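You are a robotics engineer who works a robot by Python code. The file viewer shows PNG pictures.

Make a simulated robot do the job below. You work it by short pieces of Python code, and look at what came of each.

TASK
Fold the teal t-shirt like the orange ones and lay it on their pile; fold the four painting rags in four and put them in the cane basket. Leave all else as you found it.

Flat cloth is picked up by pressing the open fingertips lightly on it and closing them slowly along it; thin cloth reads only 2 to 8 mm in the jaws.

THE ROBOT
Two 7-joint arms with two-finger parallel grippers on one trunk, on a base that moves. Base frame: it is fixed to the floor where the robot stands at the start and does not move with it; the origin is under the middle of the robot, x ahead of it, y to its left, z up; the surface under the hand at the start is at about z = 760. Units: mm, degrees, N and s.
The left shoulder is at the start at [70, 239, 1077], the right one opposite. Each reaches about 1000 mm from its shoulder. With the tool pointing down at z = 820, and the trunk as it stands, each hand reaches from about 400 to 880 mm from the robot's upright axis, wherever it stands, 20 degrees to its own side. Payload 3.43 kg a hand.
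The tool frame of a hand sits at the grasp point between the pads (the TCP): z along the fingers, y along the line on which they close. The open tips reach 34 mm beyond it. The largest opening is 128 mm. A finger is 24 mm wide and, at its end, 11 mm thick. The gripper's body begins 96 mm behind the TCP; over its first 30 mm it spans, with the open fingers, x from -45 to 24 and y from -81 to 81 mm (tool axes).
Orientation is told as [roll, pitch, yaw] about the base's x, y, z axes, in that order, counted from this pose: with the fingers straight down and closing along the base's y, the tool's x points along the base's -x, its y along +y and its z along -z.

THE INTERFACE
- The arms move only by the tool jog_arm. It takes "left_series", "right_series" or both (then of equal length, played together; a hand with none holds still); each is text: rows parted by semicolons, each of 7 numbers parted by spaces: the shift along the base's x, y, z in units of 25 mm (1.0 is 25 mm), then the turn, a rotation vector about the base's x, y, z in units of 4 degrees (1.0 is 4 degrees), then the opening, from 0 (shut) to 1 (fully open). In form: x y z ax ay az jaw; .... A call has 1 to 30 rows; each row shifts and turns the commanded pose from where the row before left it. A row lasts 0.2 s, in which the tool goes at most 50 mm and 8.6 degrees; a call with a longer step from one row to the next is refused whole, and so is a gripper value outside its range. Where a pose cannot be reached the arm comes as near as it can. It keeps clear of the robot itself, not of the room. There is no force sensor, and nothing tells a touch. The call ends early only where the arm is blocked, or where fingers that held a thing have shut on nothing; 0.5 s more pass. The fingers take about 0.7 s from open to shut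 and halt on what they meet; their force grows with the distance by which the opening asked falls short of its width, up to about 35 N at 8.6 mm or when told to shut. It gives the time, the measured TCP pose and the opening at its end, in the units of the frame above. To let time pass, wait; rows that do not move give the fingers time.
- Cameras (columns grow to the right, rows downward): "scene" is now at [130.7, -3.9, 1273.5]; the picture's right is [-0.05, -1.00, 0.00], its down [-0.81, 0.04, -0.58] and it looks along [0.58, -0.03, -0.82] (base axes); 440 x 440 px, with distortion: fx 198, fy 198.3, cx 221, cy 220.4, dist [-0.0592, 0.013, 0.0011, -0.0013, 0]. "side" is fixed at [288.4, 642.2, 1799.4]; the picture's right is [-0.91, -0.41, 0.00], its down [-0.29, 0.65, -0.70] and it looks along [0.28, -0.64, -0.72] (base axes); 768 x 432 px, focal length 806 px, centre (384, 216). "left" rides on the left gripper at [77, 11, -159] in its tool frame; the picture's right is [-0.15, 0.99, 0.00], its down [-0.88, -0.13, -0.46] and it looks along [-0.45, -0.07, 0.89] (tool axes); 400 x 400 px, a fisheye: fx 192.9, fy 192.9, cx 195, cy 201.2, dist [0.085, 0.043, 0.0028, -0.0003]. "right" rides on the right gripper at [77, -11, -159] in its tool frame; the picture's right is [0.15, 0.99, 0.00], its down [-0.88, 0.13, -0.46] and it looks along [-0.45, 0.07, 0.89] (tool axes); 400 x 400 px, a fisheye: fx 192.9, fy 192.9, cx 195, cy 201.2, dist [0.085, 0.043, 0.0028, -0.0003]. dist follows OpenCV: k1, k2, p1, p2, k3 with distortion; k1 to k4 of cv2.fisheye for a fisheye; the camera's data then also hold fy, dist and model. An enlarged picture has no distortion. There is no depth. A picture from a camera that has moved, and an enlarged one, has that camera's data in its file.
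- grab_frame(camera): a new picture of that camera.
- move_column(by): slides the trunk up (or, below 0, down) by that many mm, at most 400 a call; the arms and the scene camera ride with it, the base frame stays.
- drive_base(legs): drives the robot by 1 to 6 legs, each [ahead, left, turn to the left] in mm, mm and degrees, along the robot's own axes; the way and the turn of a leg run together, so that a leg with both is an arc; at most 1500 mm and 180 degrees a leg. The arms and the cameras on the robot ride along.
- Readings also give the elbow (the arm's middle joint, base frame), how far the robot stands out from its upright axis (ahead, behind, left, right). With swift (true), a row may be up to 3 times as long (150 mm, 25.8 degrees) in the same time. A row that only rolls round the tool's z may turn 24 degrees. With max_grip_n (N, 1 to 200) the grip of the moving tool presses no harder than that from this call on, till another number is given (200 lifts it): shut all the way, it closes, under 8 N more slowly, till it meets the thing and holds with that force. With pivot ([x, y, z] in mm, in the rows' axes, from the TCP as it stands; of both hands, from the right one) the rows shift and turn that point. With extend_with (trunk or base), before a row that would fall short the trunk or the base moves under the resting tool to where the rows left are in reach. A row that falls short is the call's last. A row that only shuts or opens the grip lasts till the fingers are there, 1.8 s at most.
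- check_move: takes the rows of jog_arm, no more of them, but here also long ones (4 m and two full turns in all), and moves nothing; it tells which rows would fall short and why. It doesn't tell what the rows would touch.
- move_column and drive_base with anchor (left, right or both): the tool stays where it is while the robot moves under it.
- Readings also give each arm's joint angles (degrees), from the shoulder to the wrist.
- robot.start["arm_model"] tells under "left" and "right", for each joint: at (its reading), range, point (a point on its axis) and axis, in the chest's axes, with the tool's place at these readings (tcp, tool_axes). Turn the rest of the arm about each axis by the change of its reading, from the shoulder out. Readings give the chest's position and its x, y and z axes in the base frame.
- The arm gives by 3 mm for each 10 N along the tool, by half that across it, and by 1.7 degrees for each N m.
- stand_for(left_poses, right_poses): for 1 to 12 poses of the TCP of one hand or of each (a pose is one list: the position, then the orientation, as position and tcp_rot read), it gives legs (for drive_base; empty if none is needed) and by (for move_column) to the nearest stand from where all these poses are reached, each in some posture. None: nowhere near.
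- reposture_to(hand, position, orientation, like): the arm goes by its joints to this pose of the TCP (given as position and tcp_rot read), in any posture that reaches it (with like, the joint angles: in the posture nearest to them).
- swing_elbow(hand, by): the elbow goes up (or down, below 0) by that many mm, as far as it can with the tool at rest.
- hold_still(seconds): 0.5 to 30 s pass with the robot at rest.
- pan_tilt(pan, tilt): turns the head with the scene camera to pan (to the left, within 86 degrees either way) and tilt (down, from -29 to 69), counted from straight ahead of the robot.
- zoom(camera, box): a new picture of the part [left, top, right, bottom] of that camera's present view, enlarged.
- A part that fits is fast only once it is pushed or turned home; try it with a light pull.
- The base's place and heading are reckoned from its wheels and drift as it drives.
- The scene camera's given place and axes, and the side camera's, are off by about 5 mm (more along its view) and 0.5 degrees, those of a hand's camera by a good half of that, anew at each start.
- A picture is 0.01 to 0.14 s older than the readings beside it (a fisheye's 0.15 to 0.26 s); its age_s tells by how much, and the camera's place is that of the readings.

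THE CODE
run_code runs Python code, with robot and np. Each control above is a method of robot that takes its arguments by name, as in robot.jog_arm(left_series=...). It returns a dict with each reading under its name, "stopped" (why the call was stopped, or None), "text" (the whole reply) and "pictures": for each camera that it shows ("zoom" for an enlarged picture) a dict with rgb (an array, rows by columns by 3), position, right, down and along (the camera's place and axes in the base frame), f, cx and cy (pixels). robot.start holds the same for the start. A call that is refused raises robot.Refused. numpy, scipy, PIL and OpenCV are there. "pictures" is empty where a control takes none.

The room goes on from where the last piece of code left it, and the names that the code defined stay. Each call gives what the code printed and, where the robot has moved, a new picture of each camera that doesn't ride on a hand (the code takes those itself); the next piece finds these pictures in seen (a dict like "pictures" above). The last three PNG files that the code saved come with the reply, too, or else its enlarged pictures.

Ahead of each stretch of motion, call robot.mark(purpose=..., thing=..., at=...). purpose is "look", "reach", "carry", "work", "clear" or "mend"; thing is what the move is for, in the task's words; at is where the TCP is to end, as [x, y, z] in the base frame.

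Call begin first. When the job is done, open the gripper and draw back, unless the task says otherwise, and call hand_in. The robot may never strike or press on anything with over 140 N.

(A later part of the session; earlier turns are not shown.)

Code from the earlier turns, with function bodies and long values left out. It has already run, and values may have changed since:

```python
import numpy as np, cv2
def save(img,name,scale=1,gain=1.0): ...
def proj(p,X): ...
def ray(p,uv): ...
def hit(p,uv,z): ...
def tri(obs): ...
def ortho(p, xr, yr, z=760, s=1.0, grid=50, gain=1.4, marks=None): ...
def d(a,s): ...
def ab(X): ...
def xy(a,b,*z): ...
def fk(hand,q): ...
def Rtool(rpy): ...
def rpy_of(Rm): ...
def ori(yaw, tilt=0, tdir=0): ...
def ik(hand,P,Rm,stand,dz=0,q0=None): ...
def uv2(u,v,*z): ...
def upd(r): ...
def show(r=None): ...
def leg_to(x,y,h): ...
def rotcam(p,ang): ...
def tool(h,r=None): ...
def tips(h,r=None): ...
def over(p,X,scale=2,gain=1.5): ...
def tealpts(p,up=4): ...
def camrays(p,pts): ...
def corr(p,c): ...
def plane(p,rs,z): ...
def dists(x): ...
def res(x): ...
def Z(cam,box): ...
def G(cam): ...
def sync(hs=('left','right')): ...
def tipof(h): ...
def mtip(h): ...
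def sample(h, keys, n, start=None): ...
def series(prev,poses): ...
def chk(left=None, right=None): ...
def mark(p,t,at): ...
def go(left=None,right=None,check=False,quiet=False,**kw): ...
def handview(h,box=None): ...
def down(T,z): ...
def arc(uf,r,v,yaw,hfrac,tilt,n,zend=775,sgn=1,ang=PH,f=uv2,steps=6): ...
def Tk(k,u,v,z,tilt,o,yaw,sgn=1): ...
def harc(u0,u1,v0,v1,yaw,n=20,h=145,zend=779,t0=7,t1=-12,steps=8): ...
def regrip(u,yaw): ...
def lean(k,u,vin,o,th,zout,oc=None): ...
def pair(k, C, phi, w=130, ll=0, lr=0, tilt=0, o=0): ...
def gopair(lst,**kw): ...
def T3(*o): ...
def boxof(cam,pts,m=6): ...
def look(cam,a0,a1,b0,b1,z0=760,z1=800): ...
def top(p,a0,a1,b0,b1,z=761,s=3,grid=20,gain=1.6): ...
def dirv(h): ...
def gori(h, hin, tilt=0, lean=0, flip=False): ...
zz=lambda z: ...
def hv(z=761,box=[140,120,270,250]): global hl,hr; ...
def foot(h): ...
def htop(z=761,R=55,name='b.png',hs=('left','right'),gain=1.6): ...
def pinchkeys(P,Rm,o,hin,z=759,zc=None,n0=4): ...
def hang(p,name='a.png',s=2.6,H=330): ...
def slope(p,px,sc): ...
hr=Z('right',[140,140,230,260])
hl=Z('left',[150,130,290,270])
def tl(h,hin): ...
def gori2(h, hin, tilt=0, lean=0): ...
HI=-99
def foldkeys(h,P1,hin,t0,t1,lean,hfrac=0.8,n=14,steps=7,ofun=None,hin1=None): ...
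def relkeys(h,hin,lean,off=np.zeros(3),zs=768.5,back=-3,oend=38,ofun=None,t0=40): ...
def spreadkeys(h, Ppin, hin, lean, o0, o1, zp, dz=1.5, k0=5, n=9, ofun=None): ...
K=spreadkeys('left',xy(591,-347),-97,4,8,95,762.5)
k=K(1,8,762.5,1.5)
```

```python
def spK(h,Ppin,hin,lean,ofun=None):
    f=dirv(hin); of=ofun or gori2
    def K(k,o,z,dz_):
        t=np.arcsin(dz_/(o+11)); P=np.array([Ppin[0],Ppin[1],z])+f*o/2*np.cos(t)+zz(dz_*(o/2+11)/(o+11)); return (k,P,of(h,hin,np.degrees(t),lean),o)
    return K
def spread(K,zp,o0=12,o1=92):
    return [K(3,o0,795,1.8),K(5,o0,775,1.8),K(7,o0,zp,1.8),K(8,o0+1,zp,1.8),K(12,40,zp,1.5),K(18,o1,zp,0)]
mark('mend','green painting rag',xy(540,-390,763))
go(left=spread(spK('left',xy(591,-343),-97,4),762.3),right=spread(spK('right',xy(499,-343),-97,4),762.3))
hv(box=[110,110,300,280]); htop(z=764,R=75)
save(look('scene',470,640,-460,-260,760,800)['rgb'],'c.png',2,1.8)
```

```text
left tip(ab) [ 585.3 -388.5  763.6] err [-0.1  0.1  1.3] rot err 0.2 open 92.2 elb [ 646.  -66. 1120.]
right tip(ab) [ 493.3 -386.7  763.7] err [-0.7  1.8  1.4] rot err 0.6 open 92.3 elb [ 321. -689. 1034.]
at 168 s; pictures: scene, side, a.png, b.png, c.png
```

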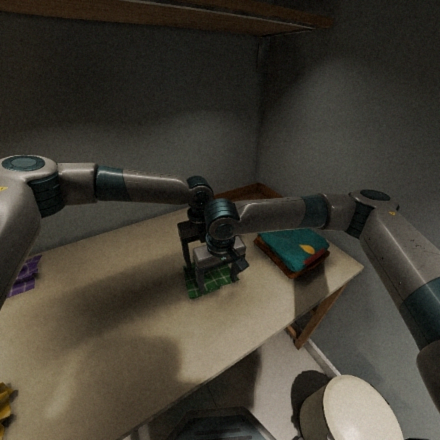

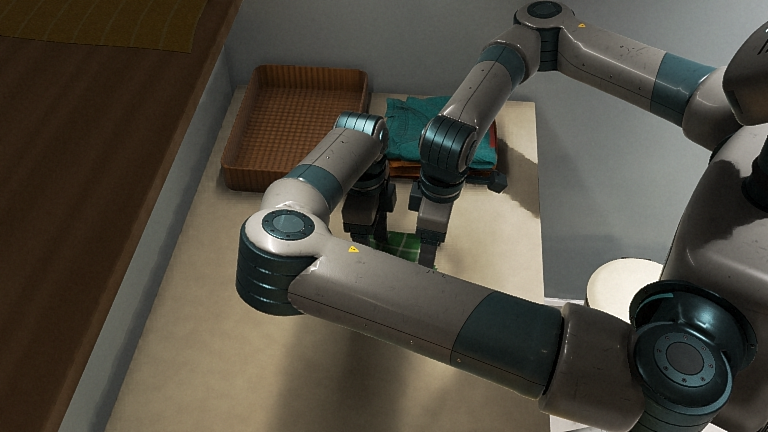

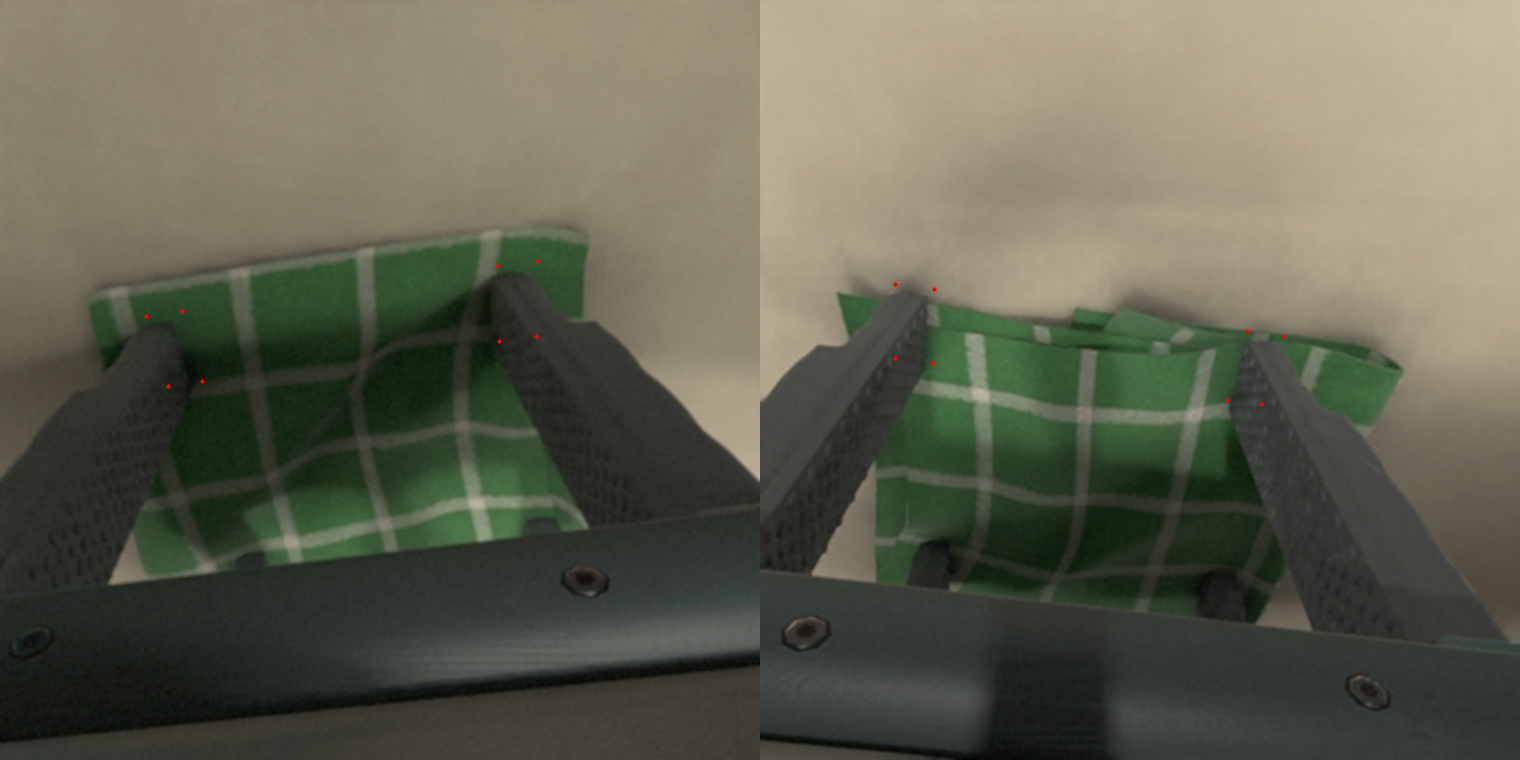

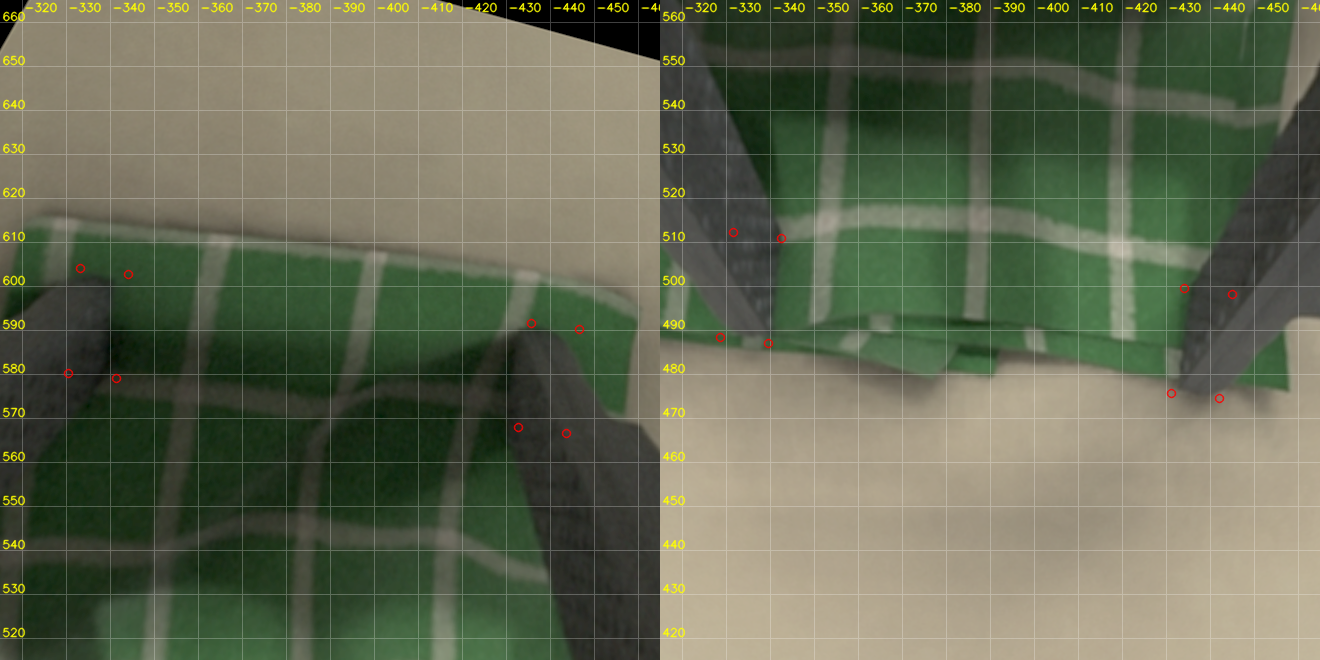

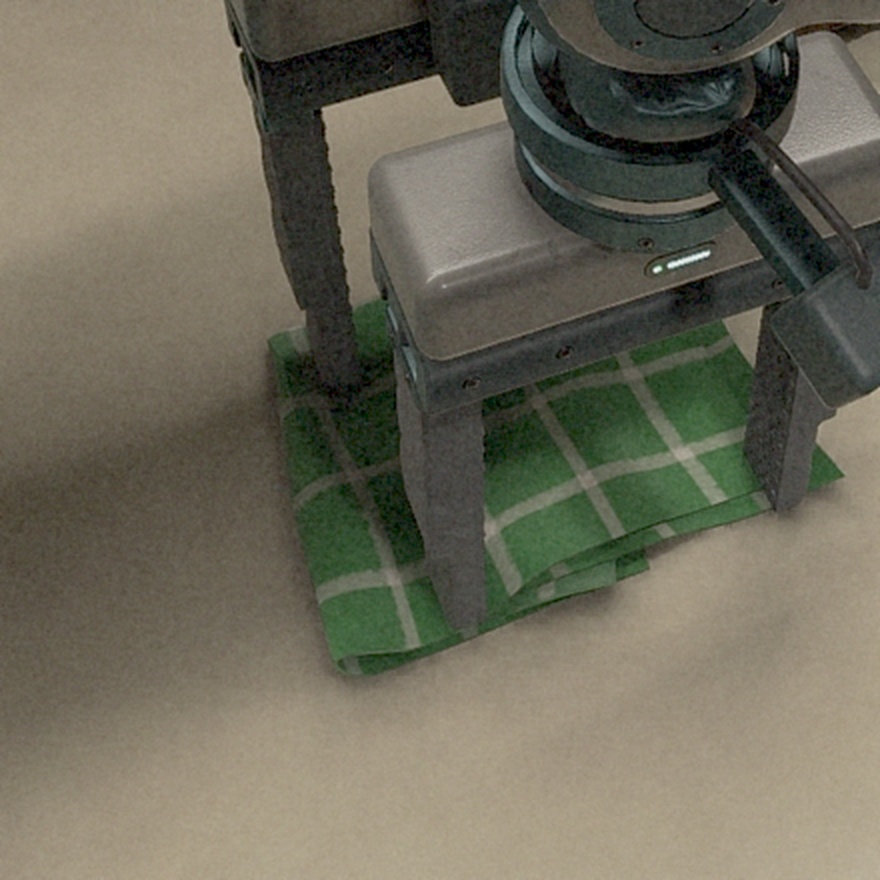

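```python
HI2=83
def gl(h,tilt,lean=4,hin=HI2): return gori(h,hin,tilt,lean)
kl=[(2,tipof('left')+zz(14),None,90),(6,xy(582,-444,778),gl('left',2.5),36)]+[(k[0]+5,*k[1:]) for k in pinchkeys(xy(582,-445),None,36,HI2,z=759.3)]
kr=[(2,tipof('right')+zz(14),None,90),(6,xy(494,-440,778),gl('right',2),42)]+[(k[0]+5,*k[1:]) for k in pinchkeys(xy(494,-441),None,42,HI2,z=759.6)]
go(left=kl,right=kr)
hv(box=[120,120,280,270])
save(look('scene',470,640,-460,-260,760,800)['rgb'],'c.png',2,1.8)
```

```text
left tip(ab) [ 581.9 -434.3  762.5] err [-0.5 -4.5  3.2] rot err 0.3 open 6.1 elb [ 630. -119. 1119.]
right tip(ab) [ 496.6 -425.1  762.2] err [ 1.  -1.7  2.6] rot err 0.6 open 2.6 elb [ 293. -716. 1033.]
at 172 s; pictures: scene, side, a.png, c.png
```

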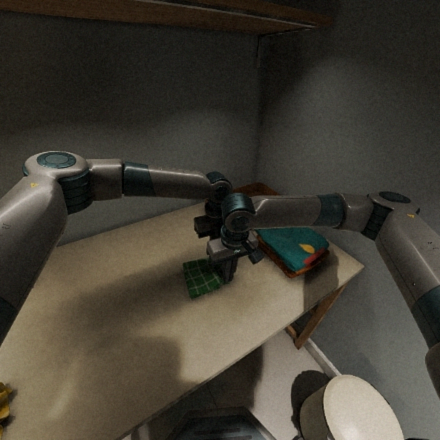

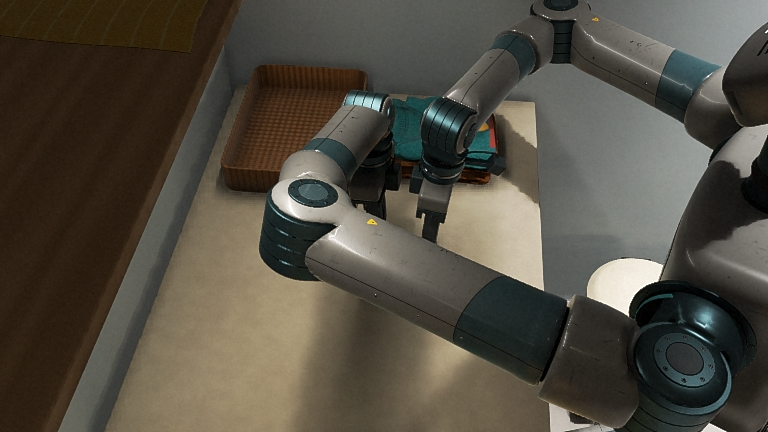

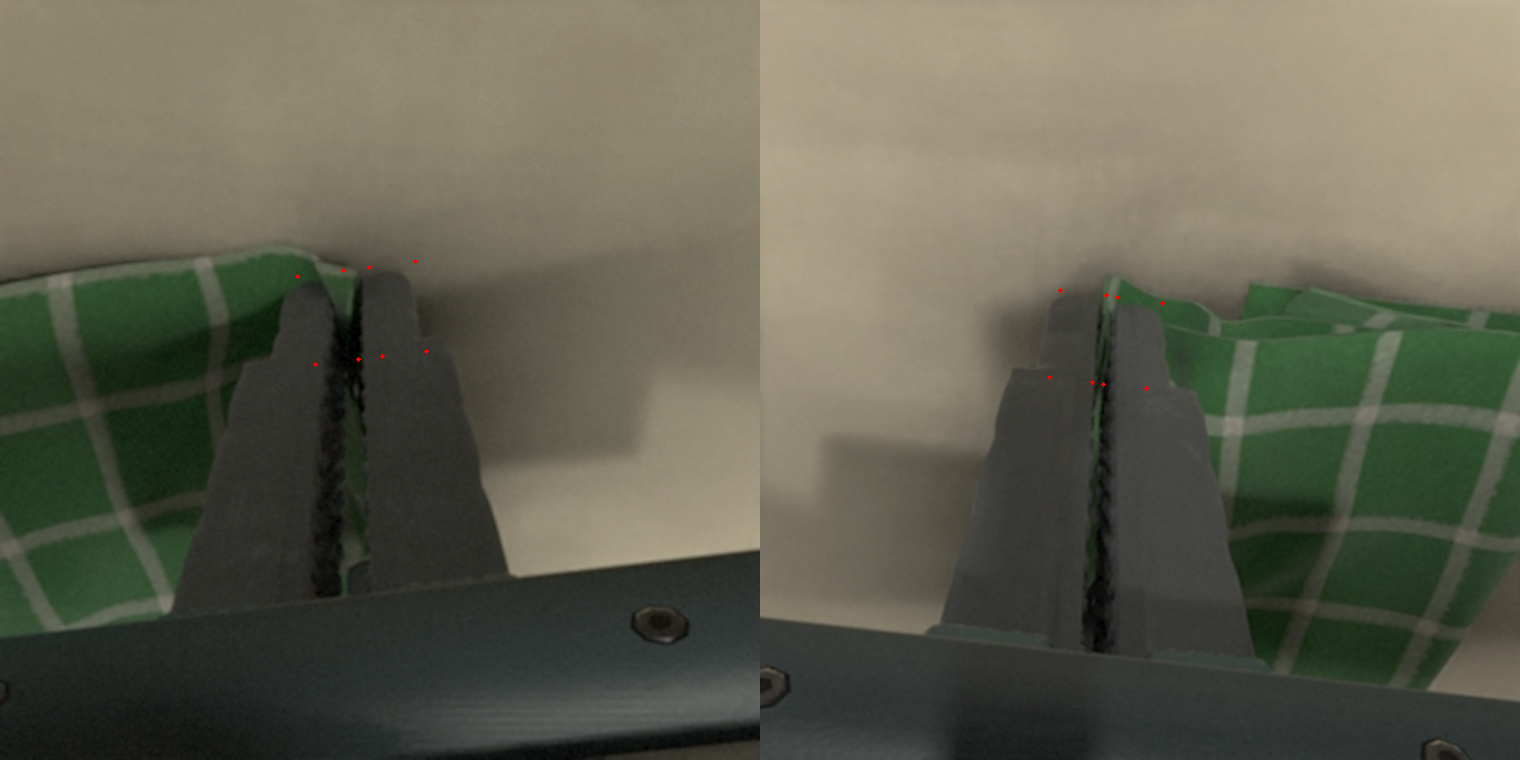

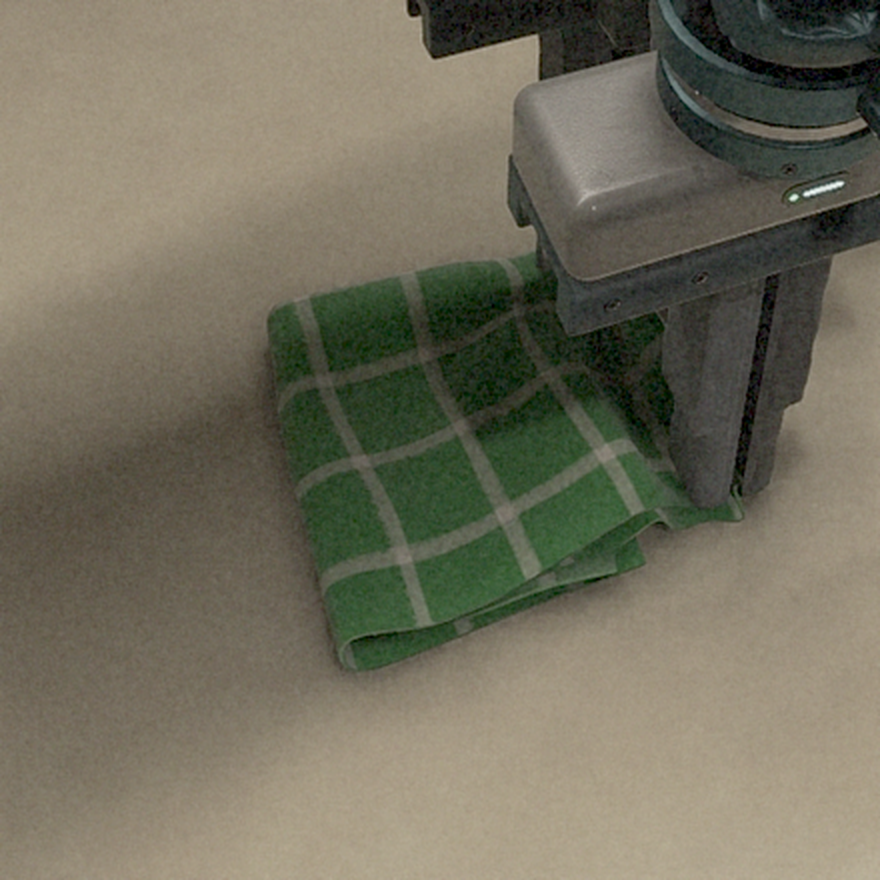

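```python
def sk(k,s,z,tilt=0,w=92,c=(540,-400),o=0,hin=HI2,lean=4):
    C=xy(c[0],c[1],z)+dirv(hin)*s; n=dirv(hin-90)
    return (k,C+n*w/2,gori('left',hin,tilt,lean),o),(k,C-n*w/2,gori('right',hin,tilt,lean),o)
gopair([sk(4,12,835,w=89),sk(8,90,886,w=90),sk(13,158,838)])
hv(box=[100,60,320,280]); 
s=look('scene',470,640,-440,-220,760,800); save(s['rgb'],'c.png',2,1.8)
save(np.hstack([top(q,460,640,-440,-240,z=762,s=2.8) for q in(s,hl,hr)]),'b.png')
```

```text
left tip(ab) [ 603.1 -249.   837.8] err [-1.6 -0.8 -0.2] rot err 0.3 open 6.2 elb [ 647.   82. 1164.]
right tip(ab) [ 514.2 -236.8  838.6] err [0.3 0.9 0.6] rot err 0.3 open 2.6 elb [ 407. -560. 1096.]
at 175 s; pictures: scene, side, a.png, c.png, b.png
```

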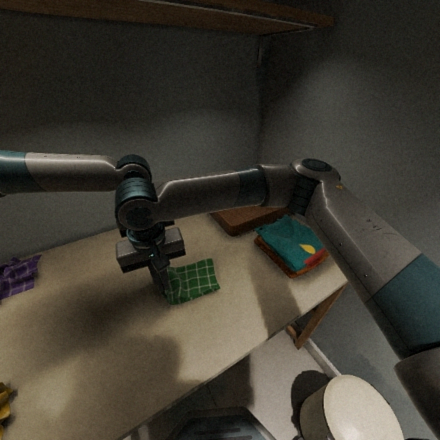

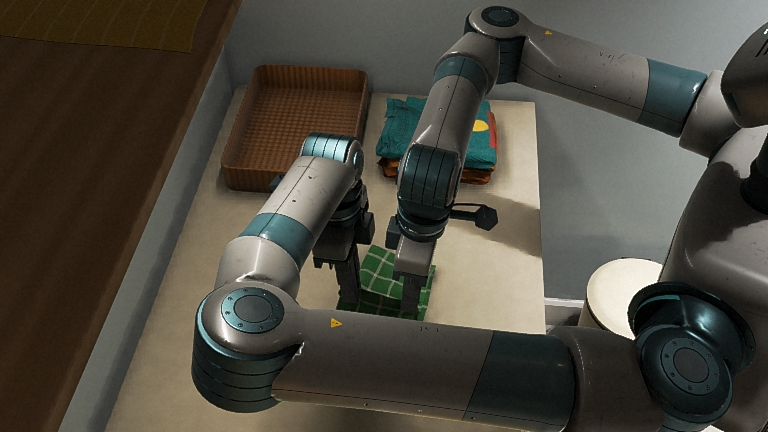

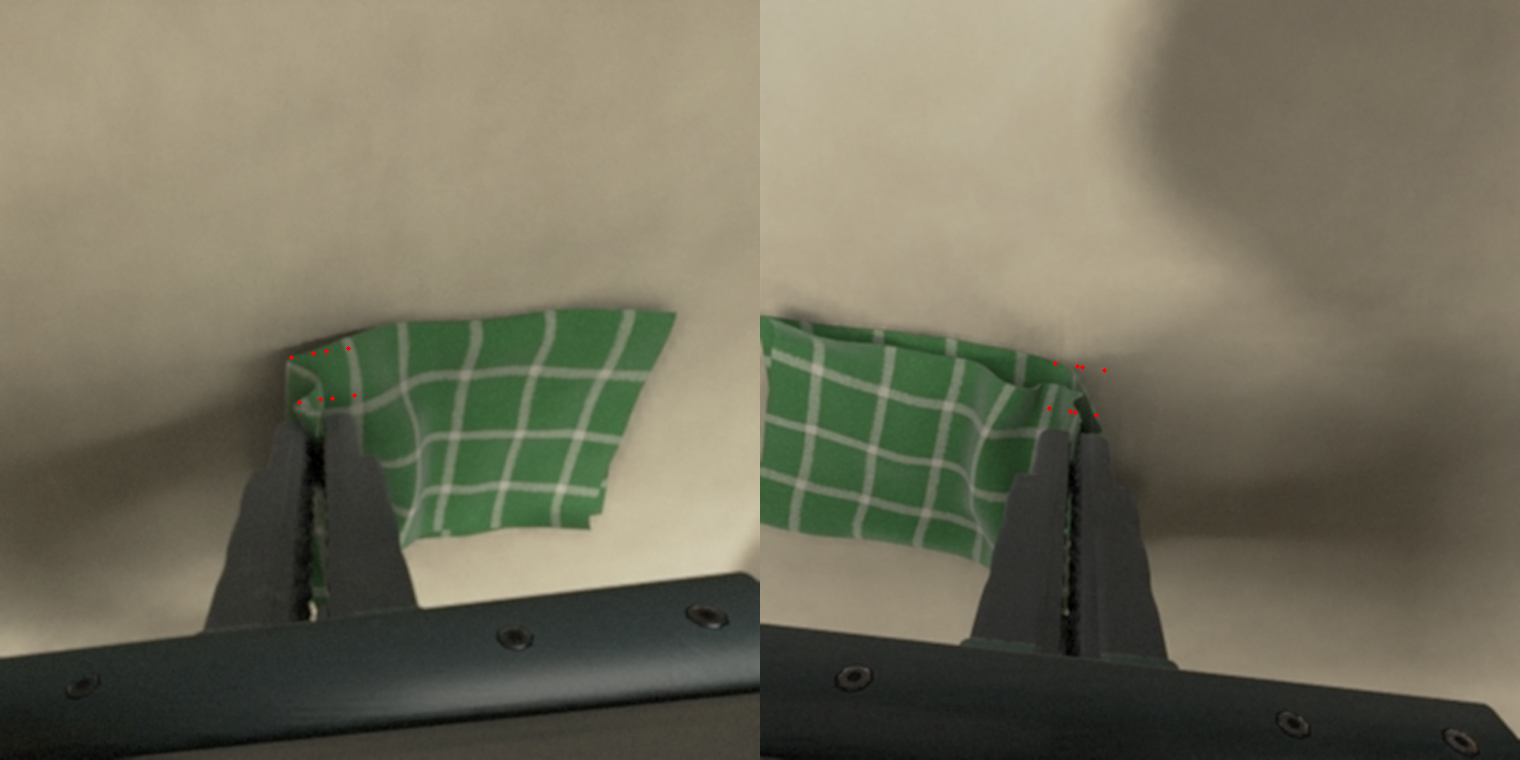

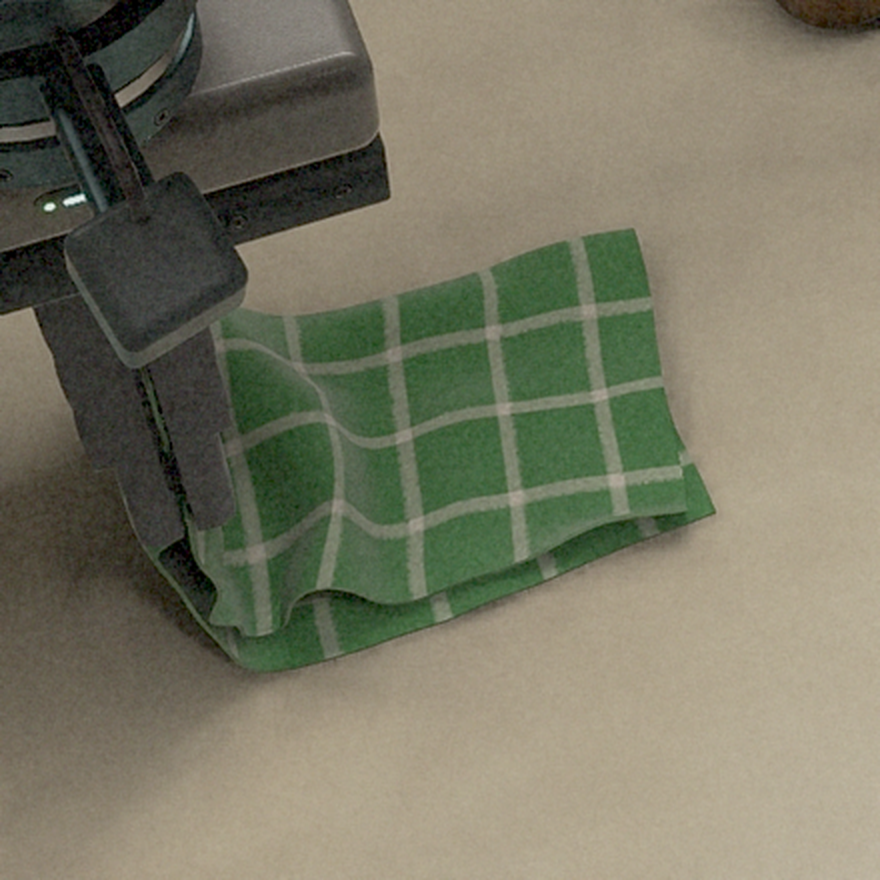

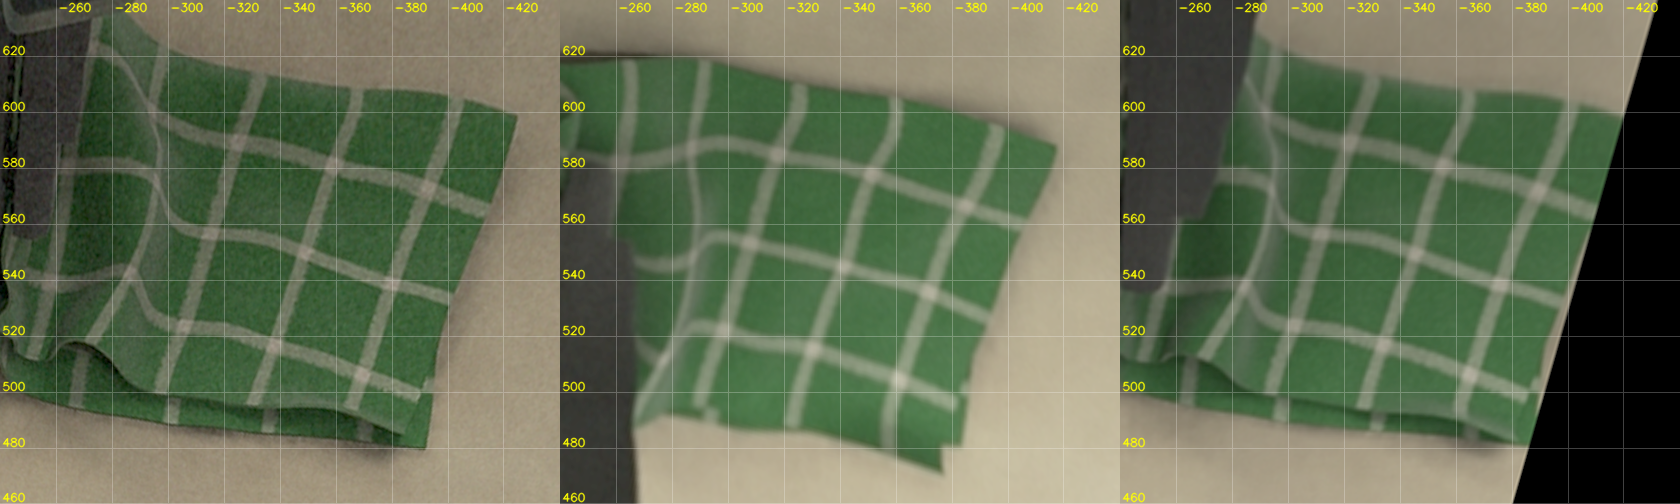

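```python
cc=(540,-373.5)
gopair([sk(3,92,858,c=cc,hin=80),sk(7,42,832,c=cc,hin=78),sk(10,10,788,c=cc,hin=77),sk(13,0,767,c=cc,hin=77,tilt=3)])
hv(box=[120,110,290,280]); 
s=look('scene',470,640,-440,-250,760,800); save(s['rgb'],'c.png',2,1.8); htop(z=764,R=60)
```

```text
left tip(ab) [ 583.8 -384.9  768.6] err [-0.6 -1.3  1.6] rot err 0.4 open 6.2 elb [ 643.  -76. 1123.]
right tip(ab) [ 497.  -361.5  771.4] err [1.2 2.1 4.4] rot err 0.5 open 2.8 elb [ 332. -678. 1040.]
at 178 s; pictures: scene, side, a.png, c.png, b.png
```

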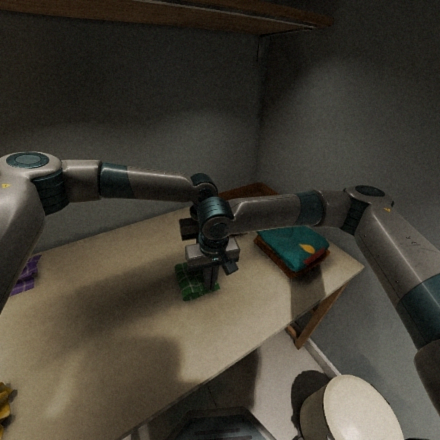

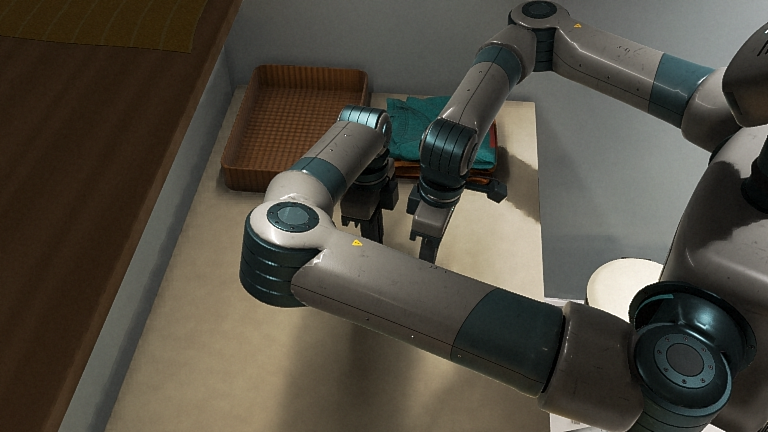

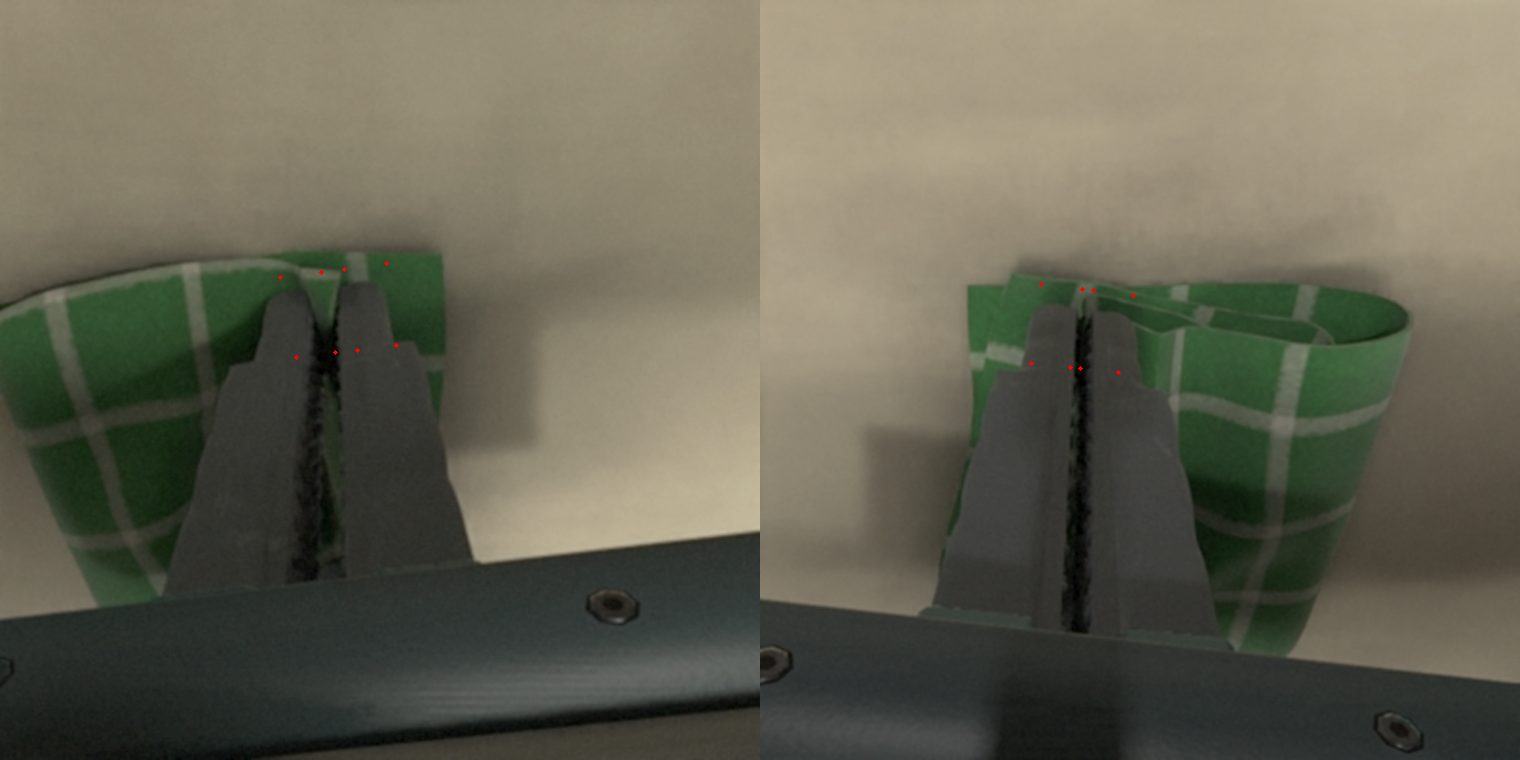

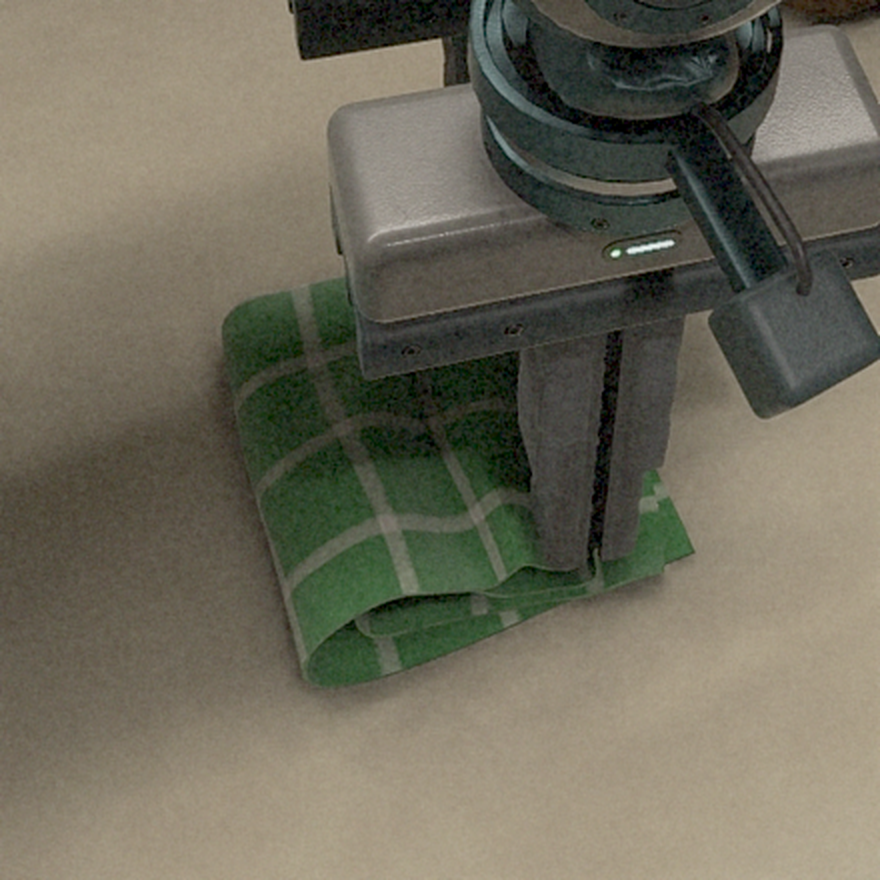

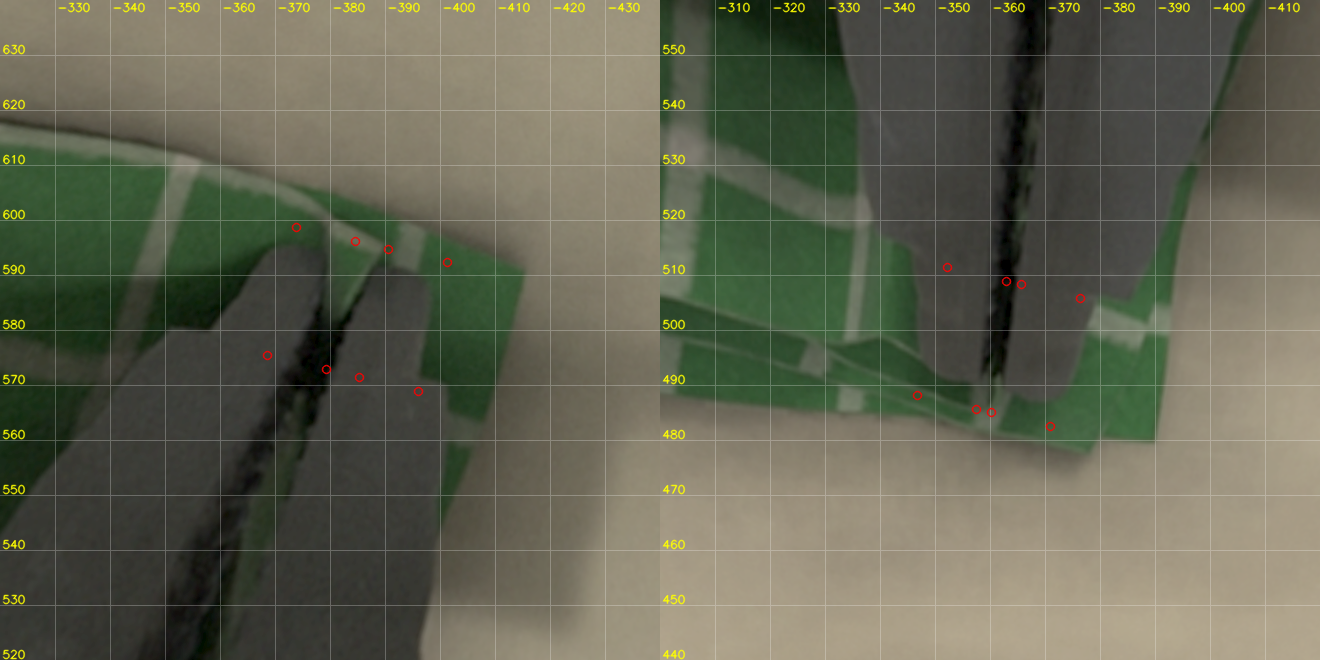

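```python
mark('reach','green painting rag',xy(540,-373,763))
def openkeys(h,hin,o,z,tilt,lean=4,back=0,n=5):
    P=mtip(h)-dirv(hin)*(o/2-2-back); P[2]=z; return [(n,P,gori(h,hin,tilt,lean),o)]
go(left=openkeys('left',77,42,770,5,back=2),right=openkeys('right',77,42,771,5,back=4))
hv(box=[140,125,270,255]); htop(z=764,R=60)
s=look('scene',470,640,-440,-250,760,800); save(s['rgb'],'c.png',2,1.8)
```

```text
left tip(ab) [ 579.8 -402.5  770.1] err [ 0.1 -1.   0.1] rot err 0.3 open 41.8 elb [ 635. -102. 1124.]
right tip(ab) [ 493.5 -376.1  770.4] err [-0.2  0.  -0.6] rot err 0.4 open 42.1 elb [ 316. -694. 1037.]
at 180 s; pictures: scene, side, a.png, b.png, c.png
```

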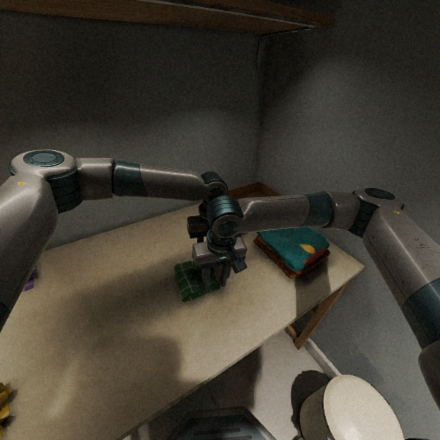

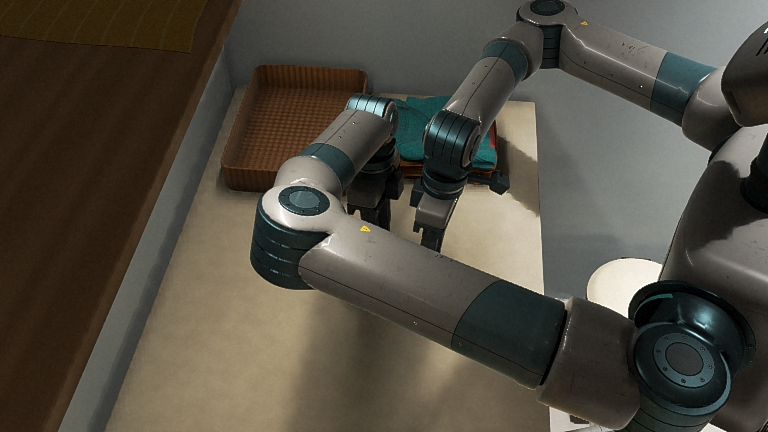

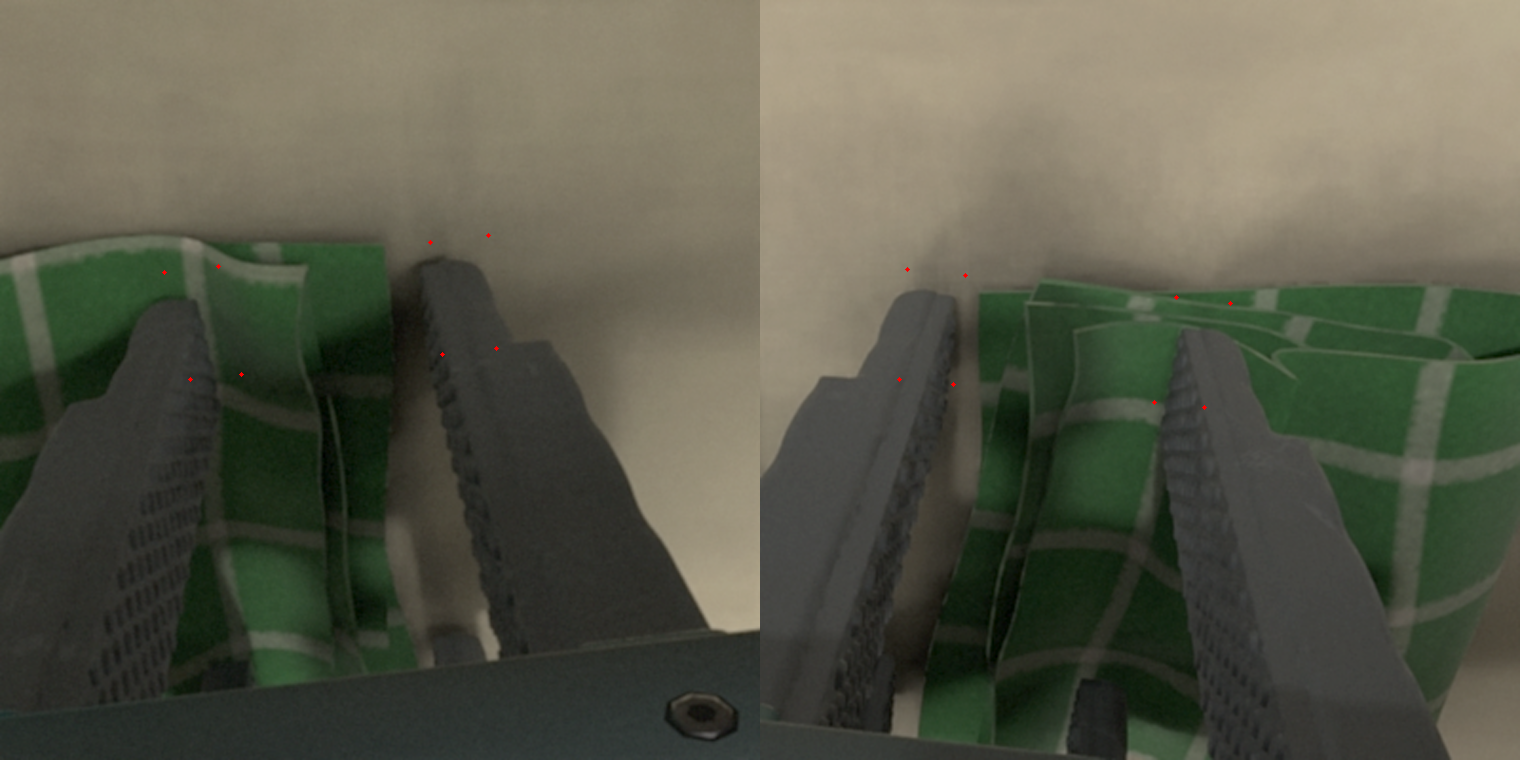

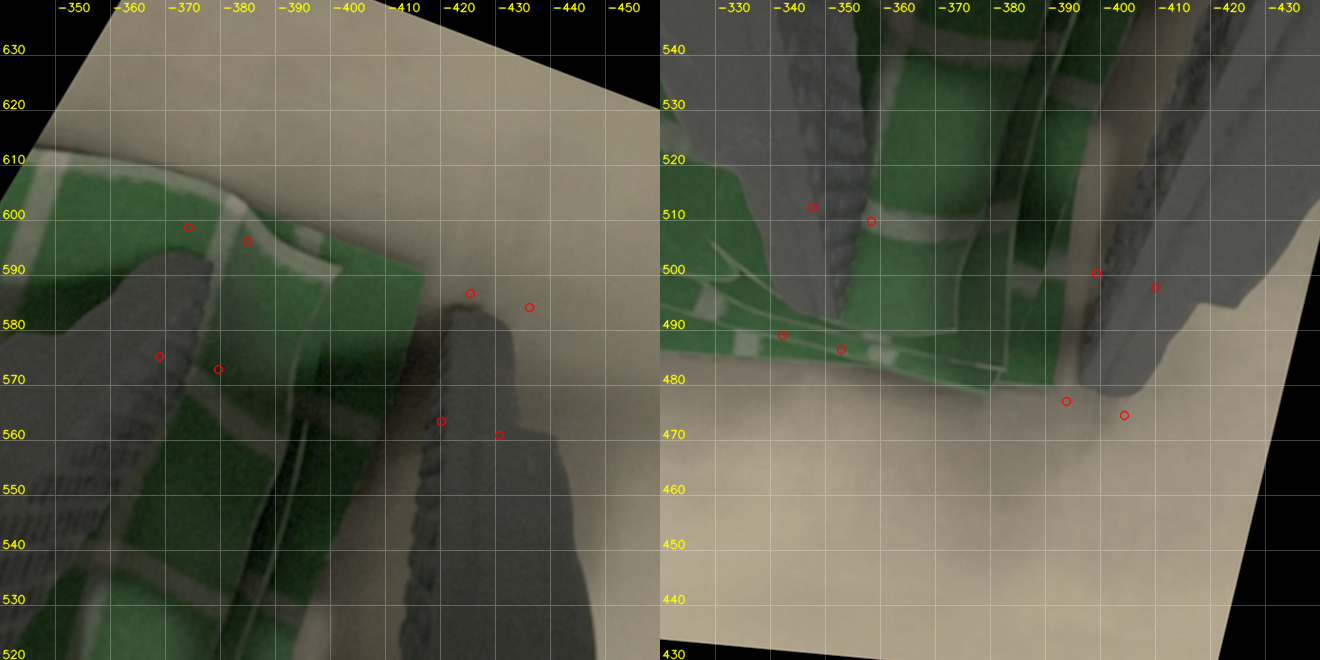

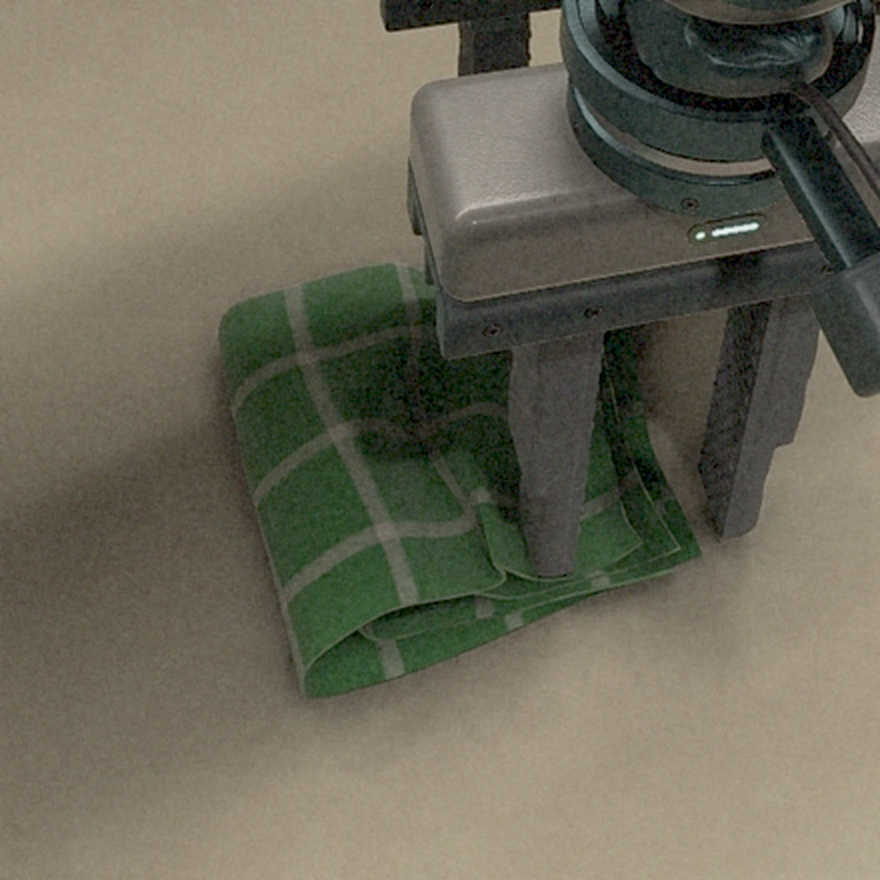

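```python
def pinch4(h,P,hin,o,lean=4,z=761,t0=5,t1=10,n0=3):
    P=np.array([P[0],P[1],z]); e=dirv(hin)
    return [(n0,P+zz(.5),gori(h,hin,t0,lean),o),(n0+1,P+e*1.5,None,o),(n0+8,P+e*(o/2-4)+zz(.5),gori(h,hin,t1,lean),0),(n0+9,None,None,0)]
go(left=pinch4('left',xy(582,-397),77,42),right=pinch4('right',xy(496,-375),77,42))
hv(box=[150,135,260,245])
s=look('scene',470,640,-440,-250,760,800); save(s['rgb'],'c.png',2,1.8)
```

```text
left tip(ab) [ 583.9 -384.2  763.4] err [-0.6 -4.2  1.9] rot err 0.6 open 9.8 elb [ 632. -107. 1126.]
right tip(ab) [ 499.8 -360.   764.2] err [ 0.4 -1.5  2.7] rot err 0.3 open 3.4 elb [ 311. -698. 1020.]
at 183 s; pictures: scene, side, a.png, c.png
```

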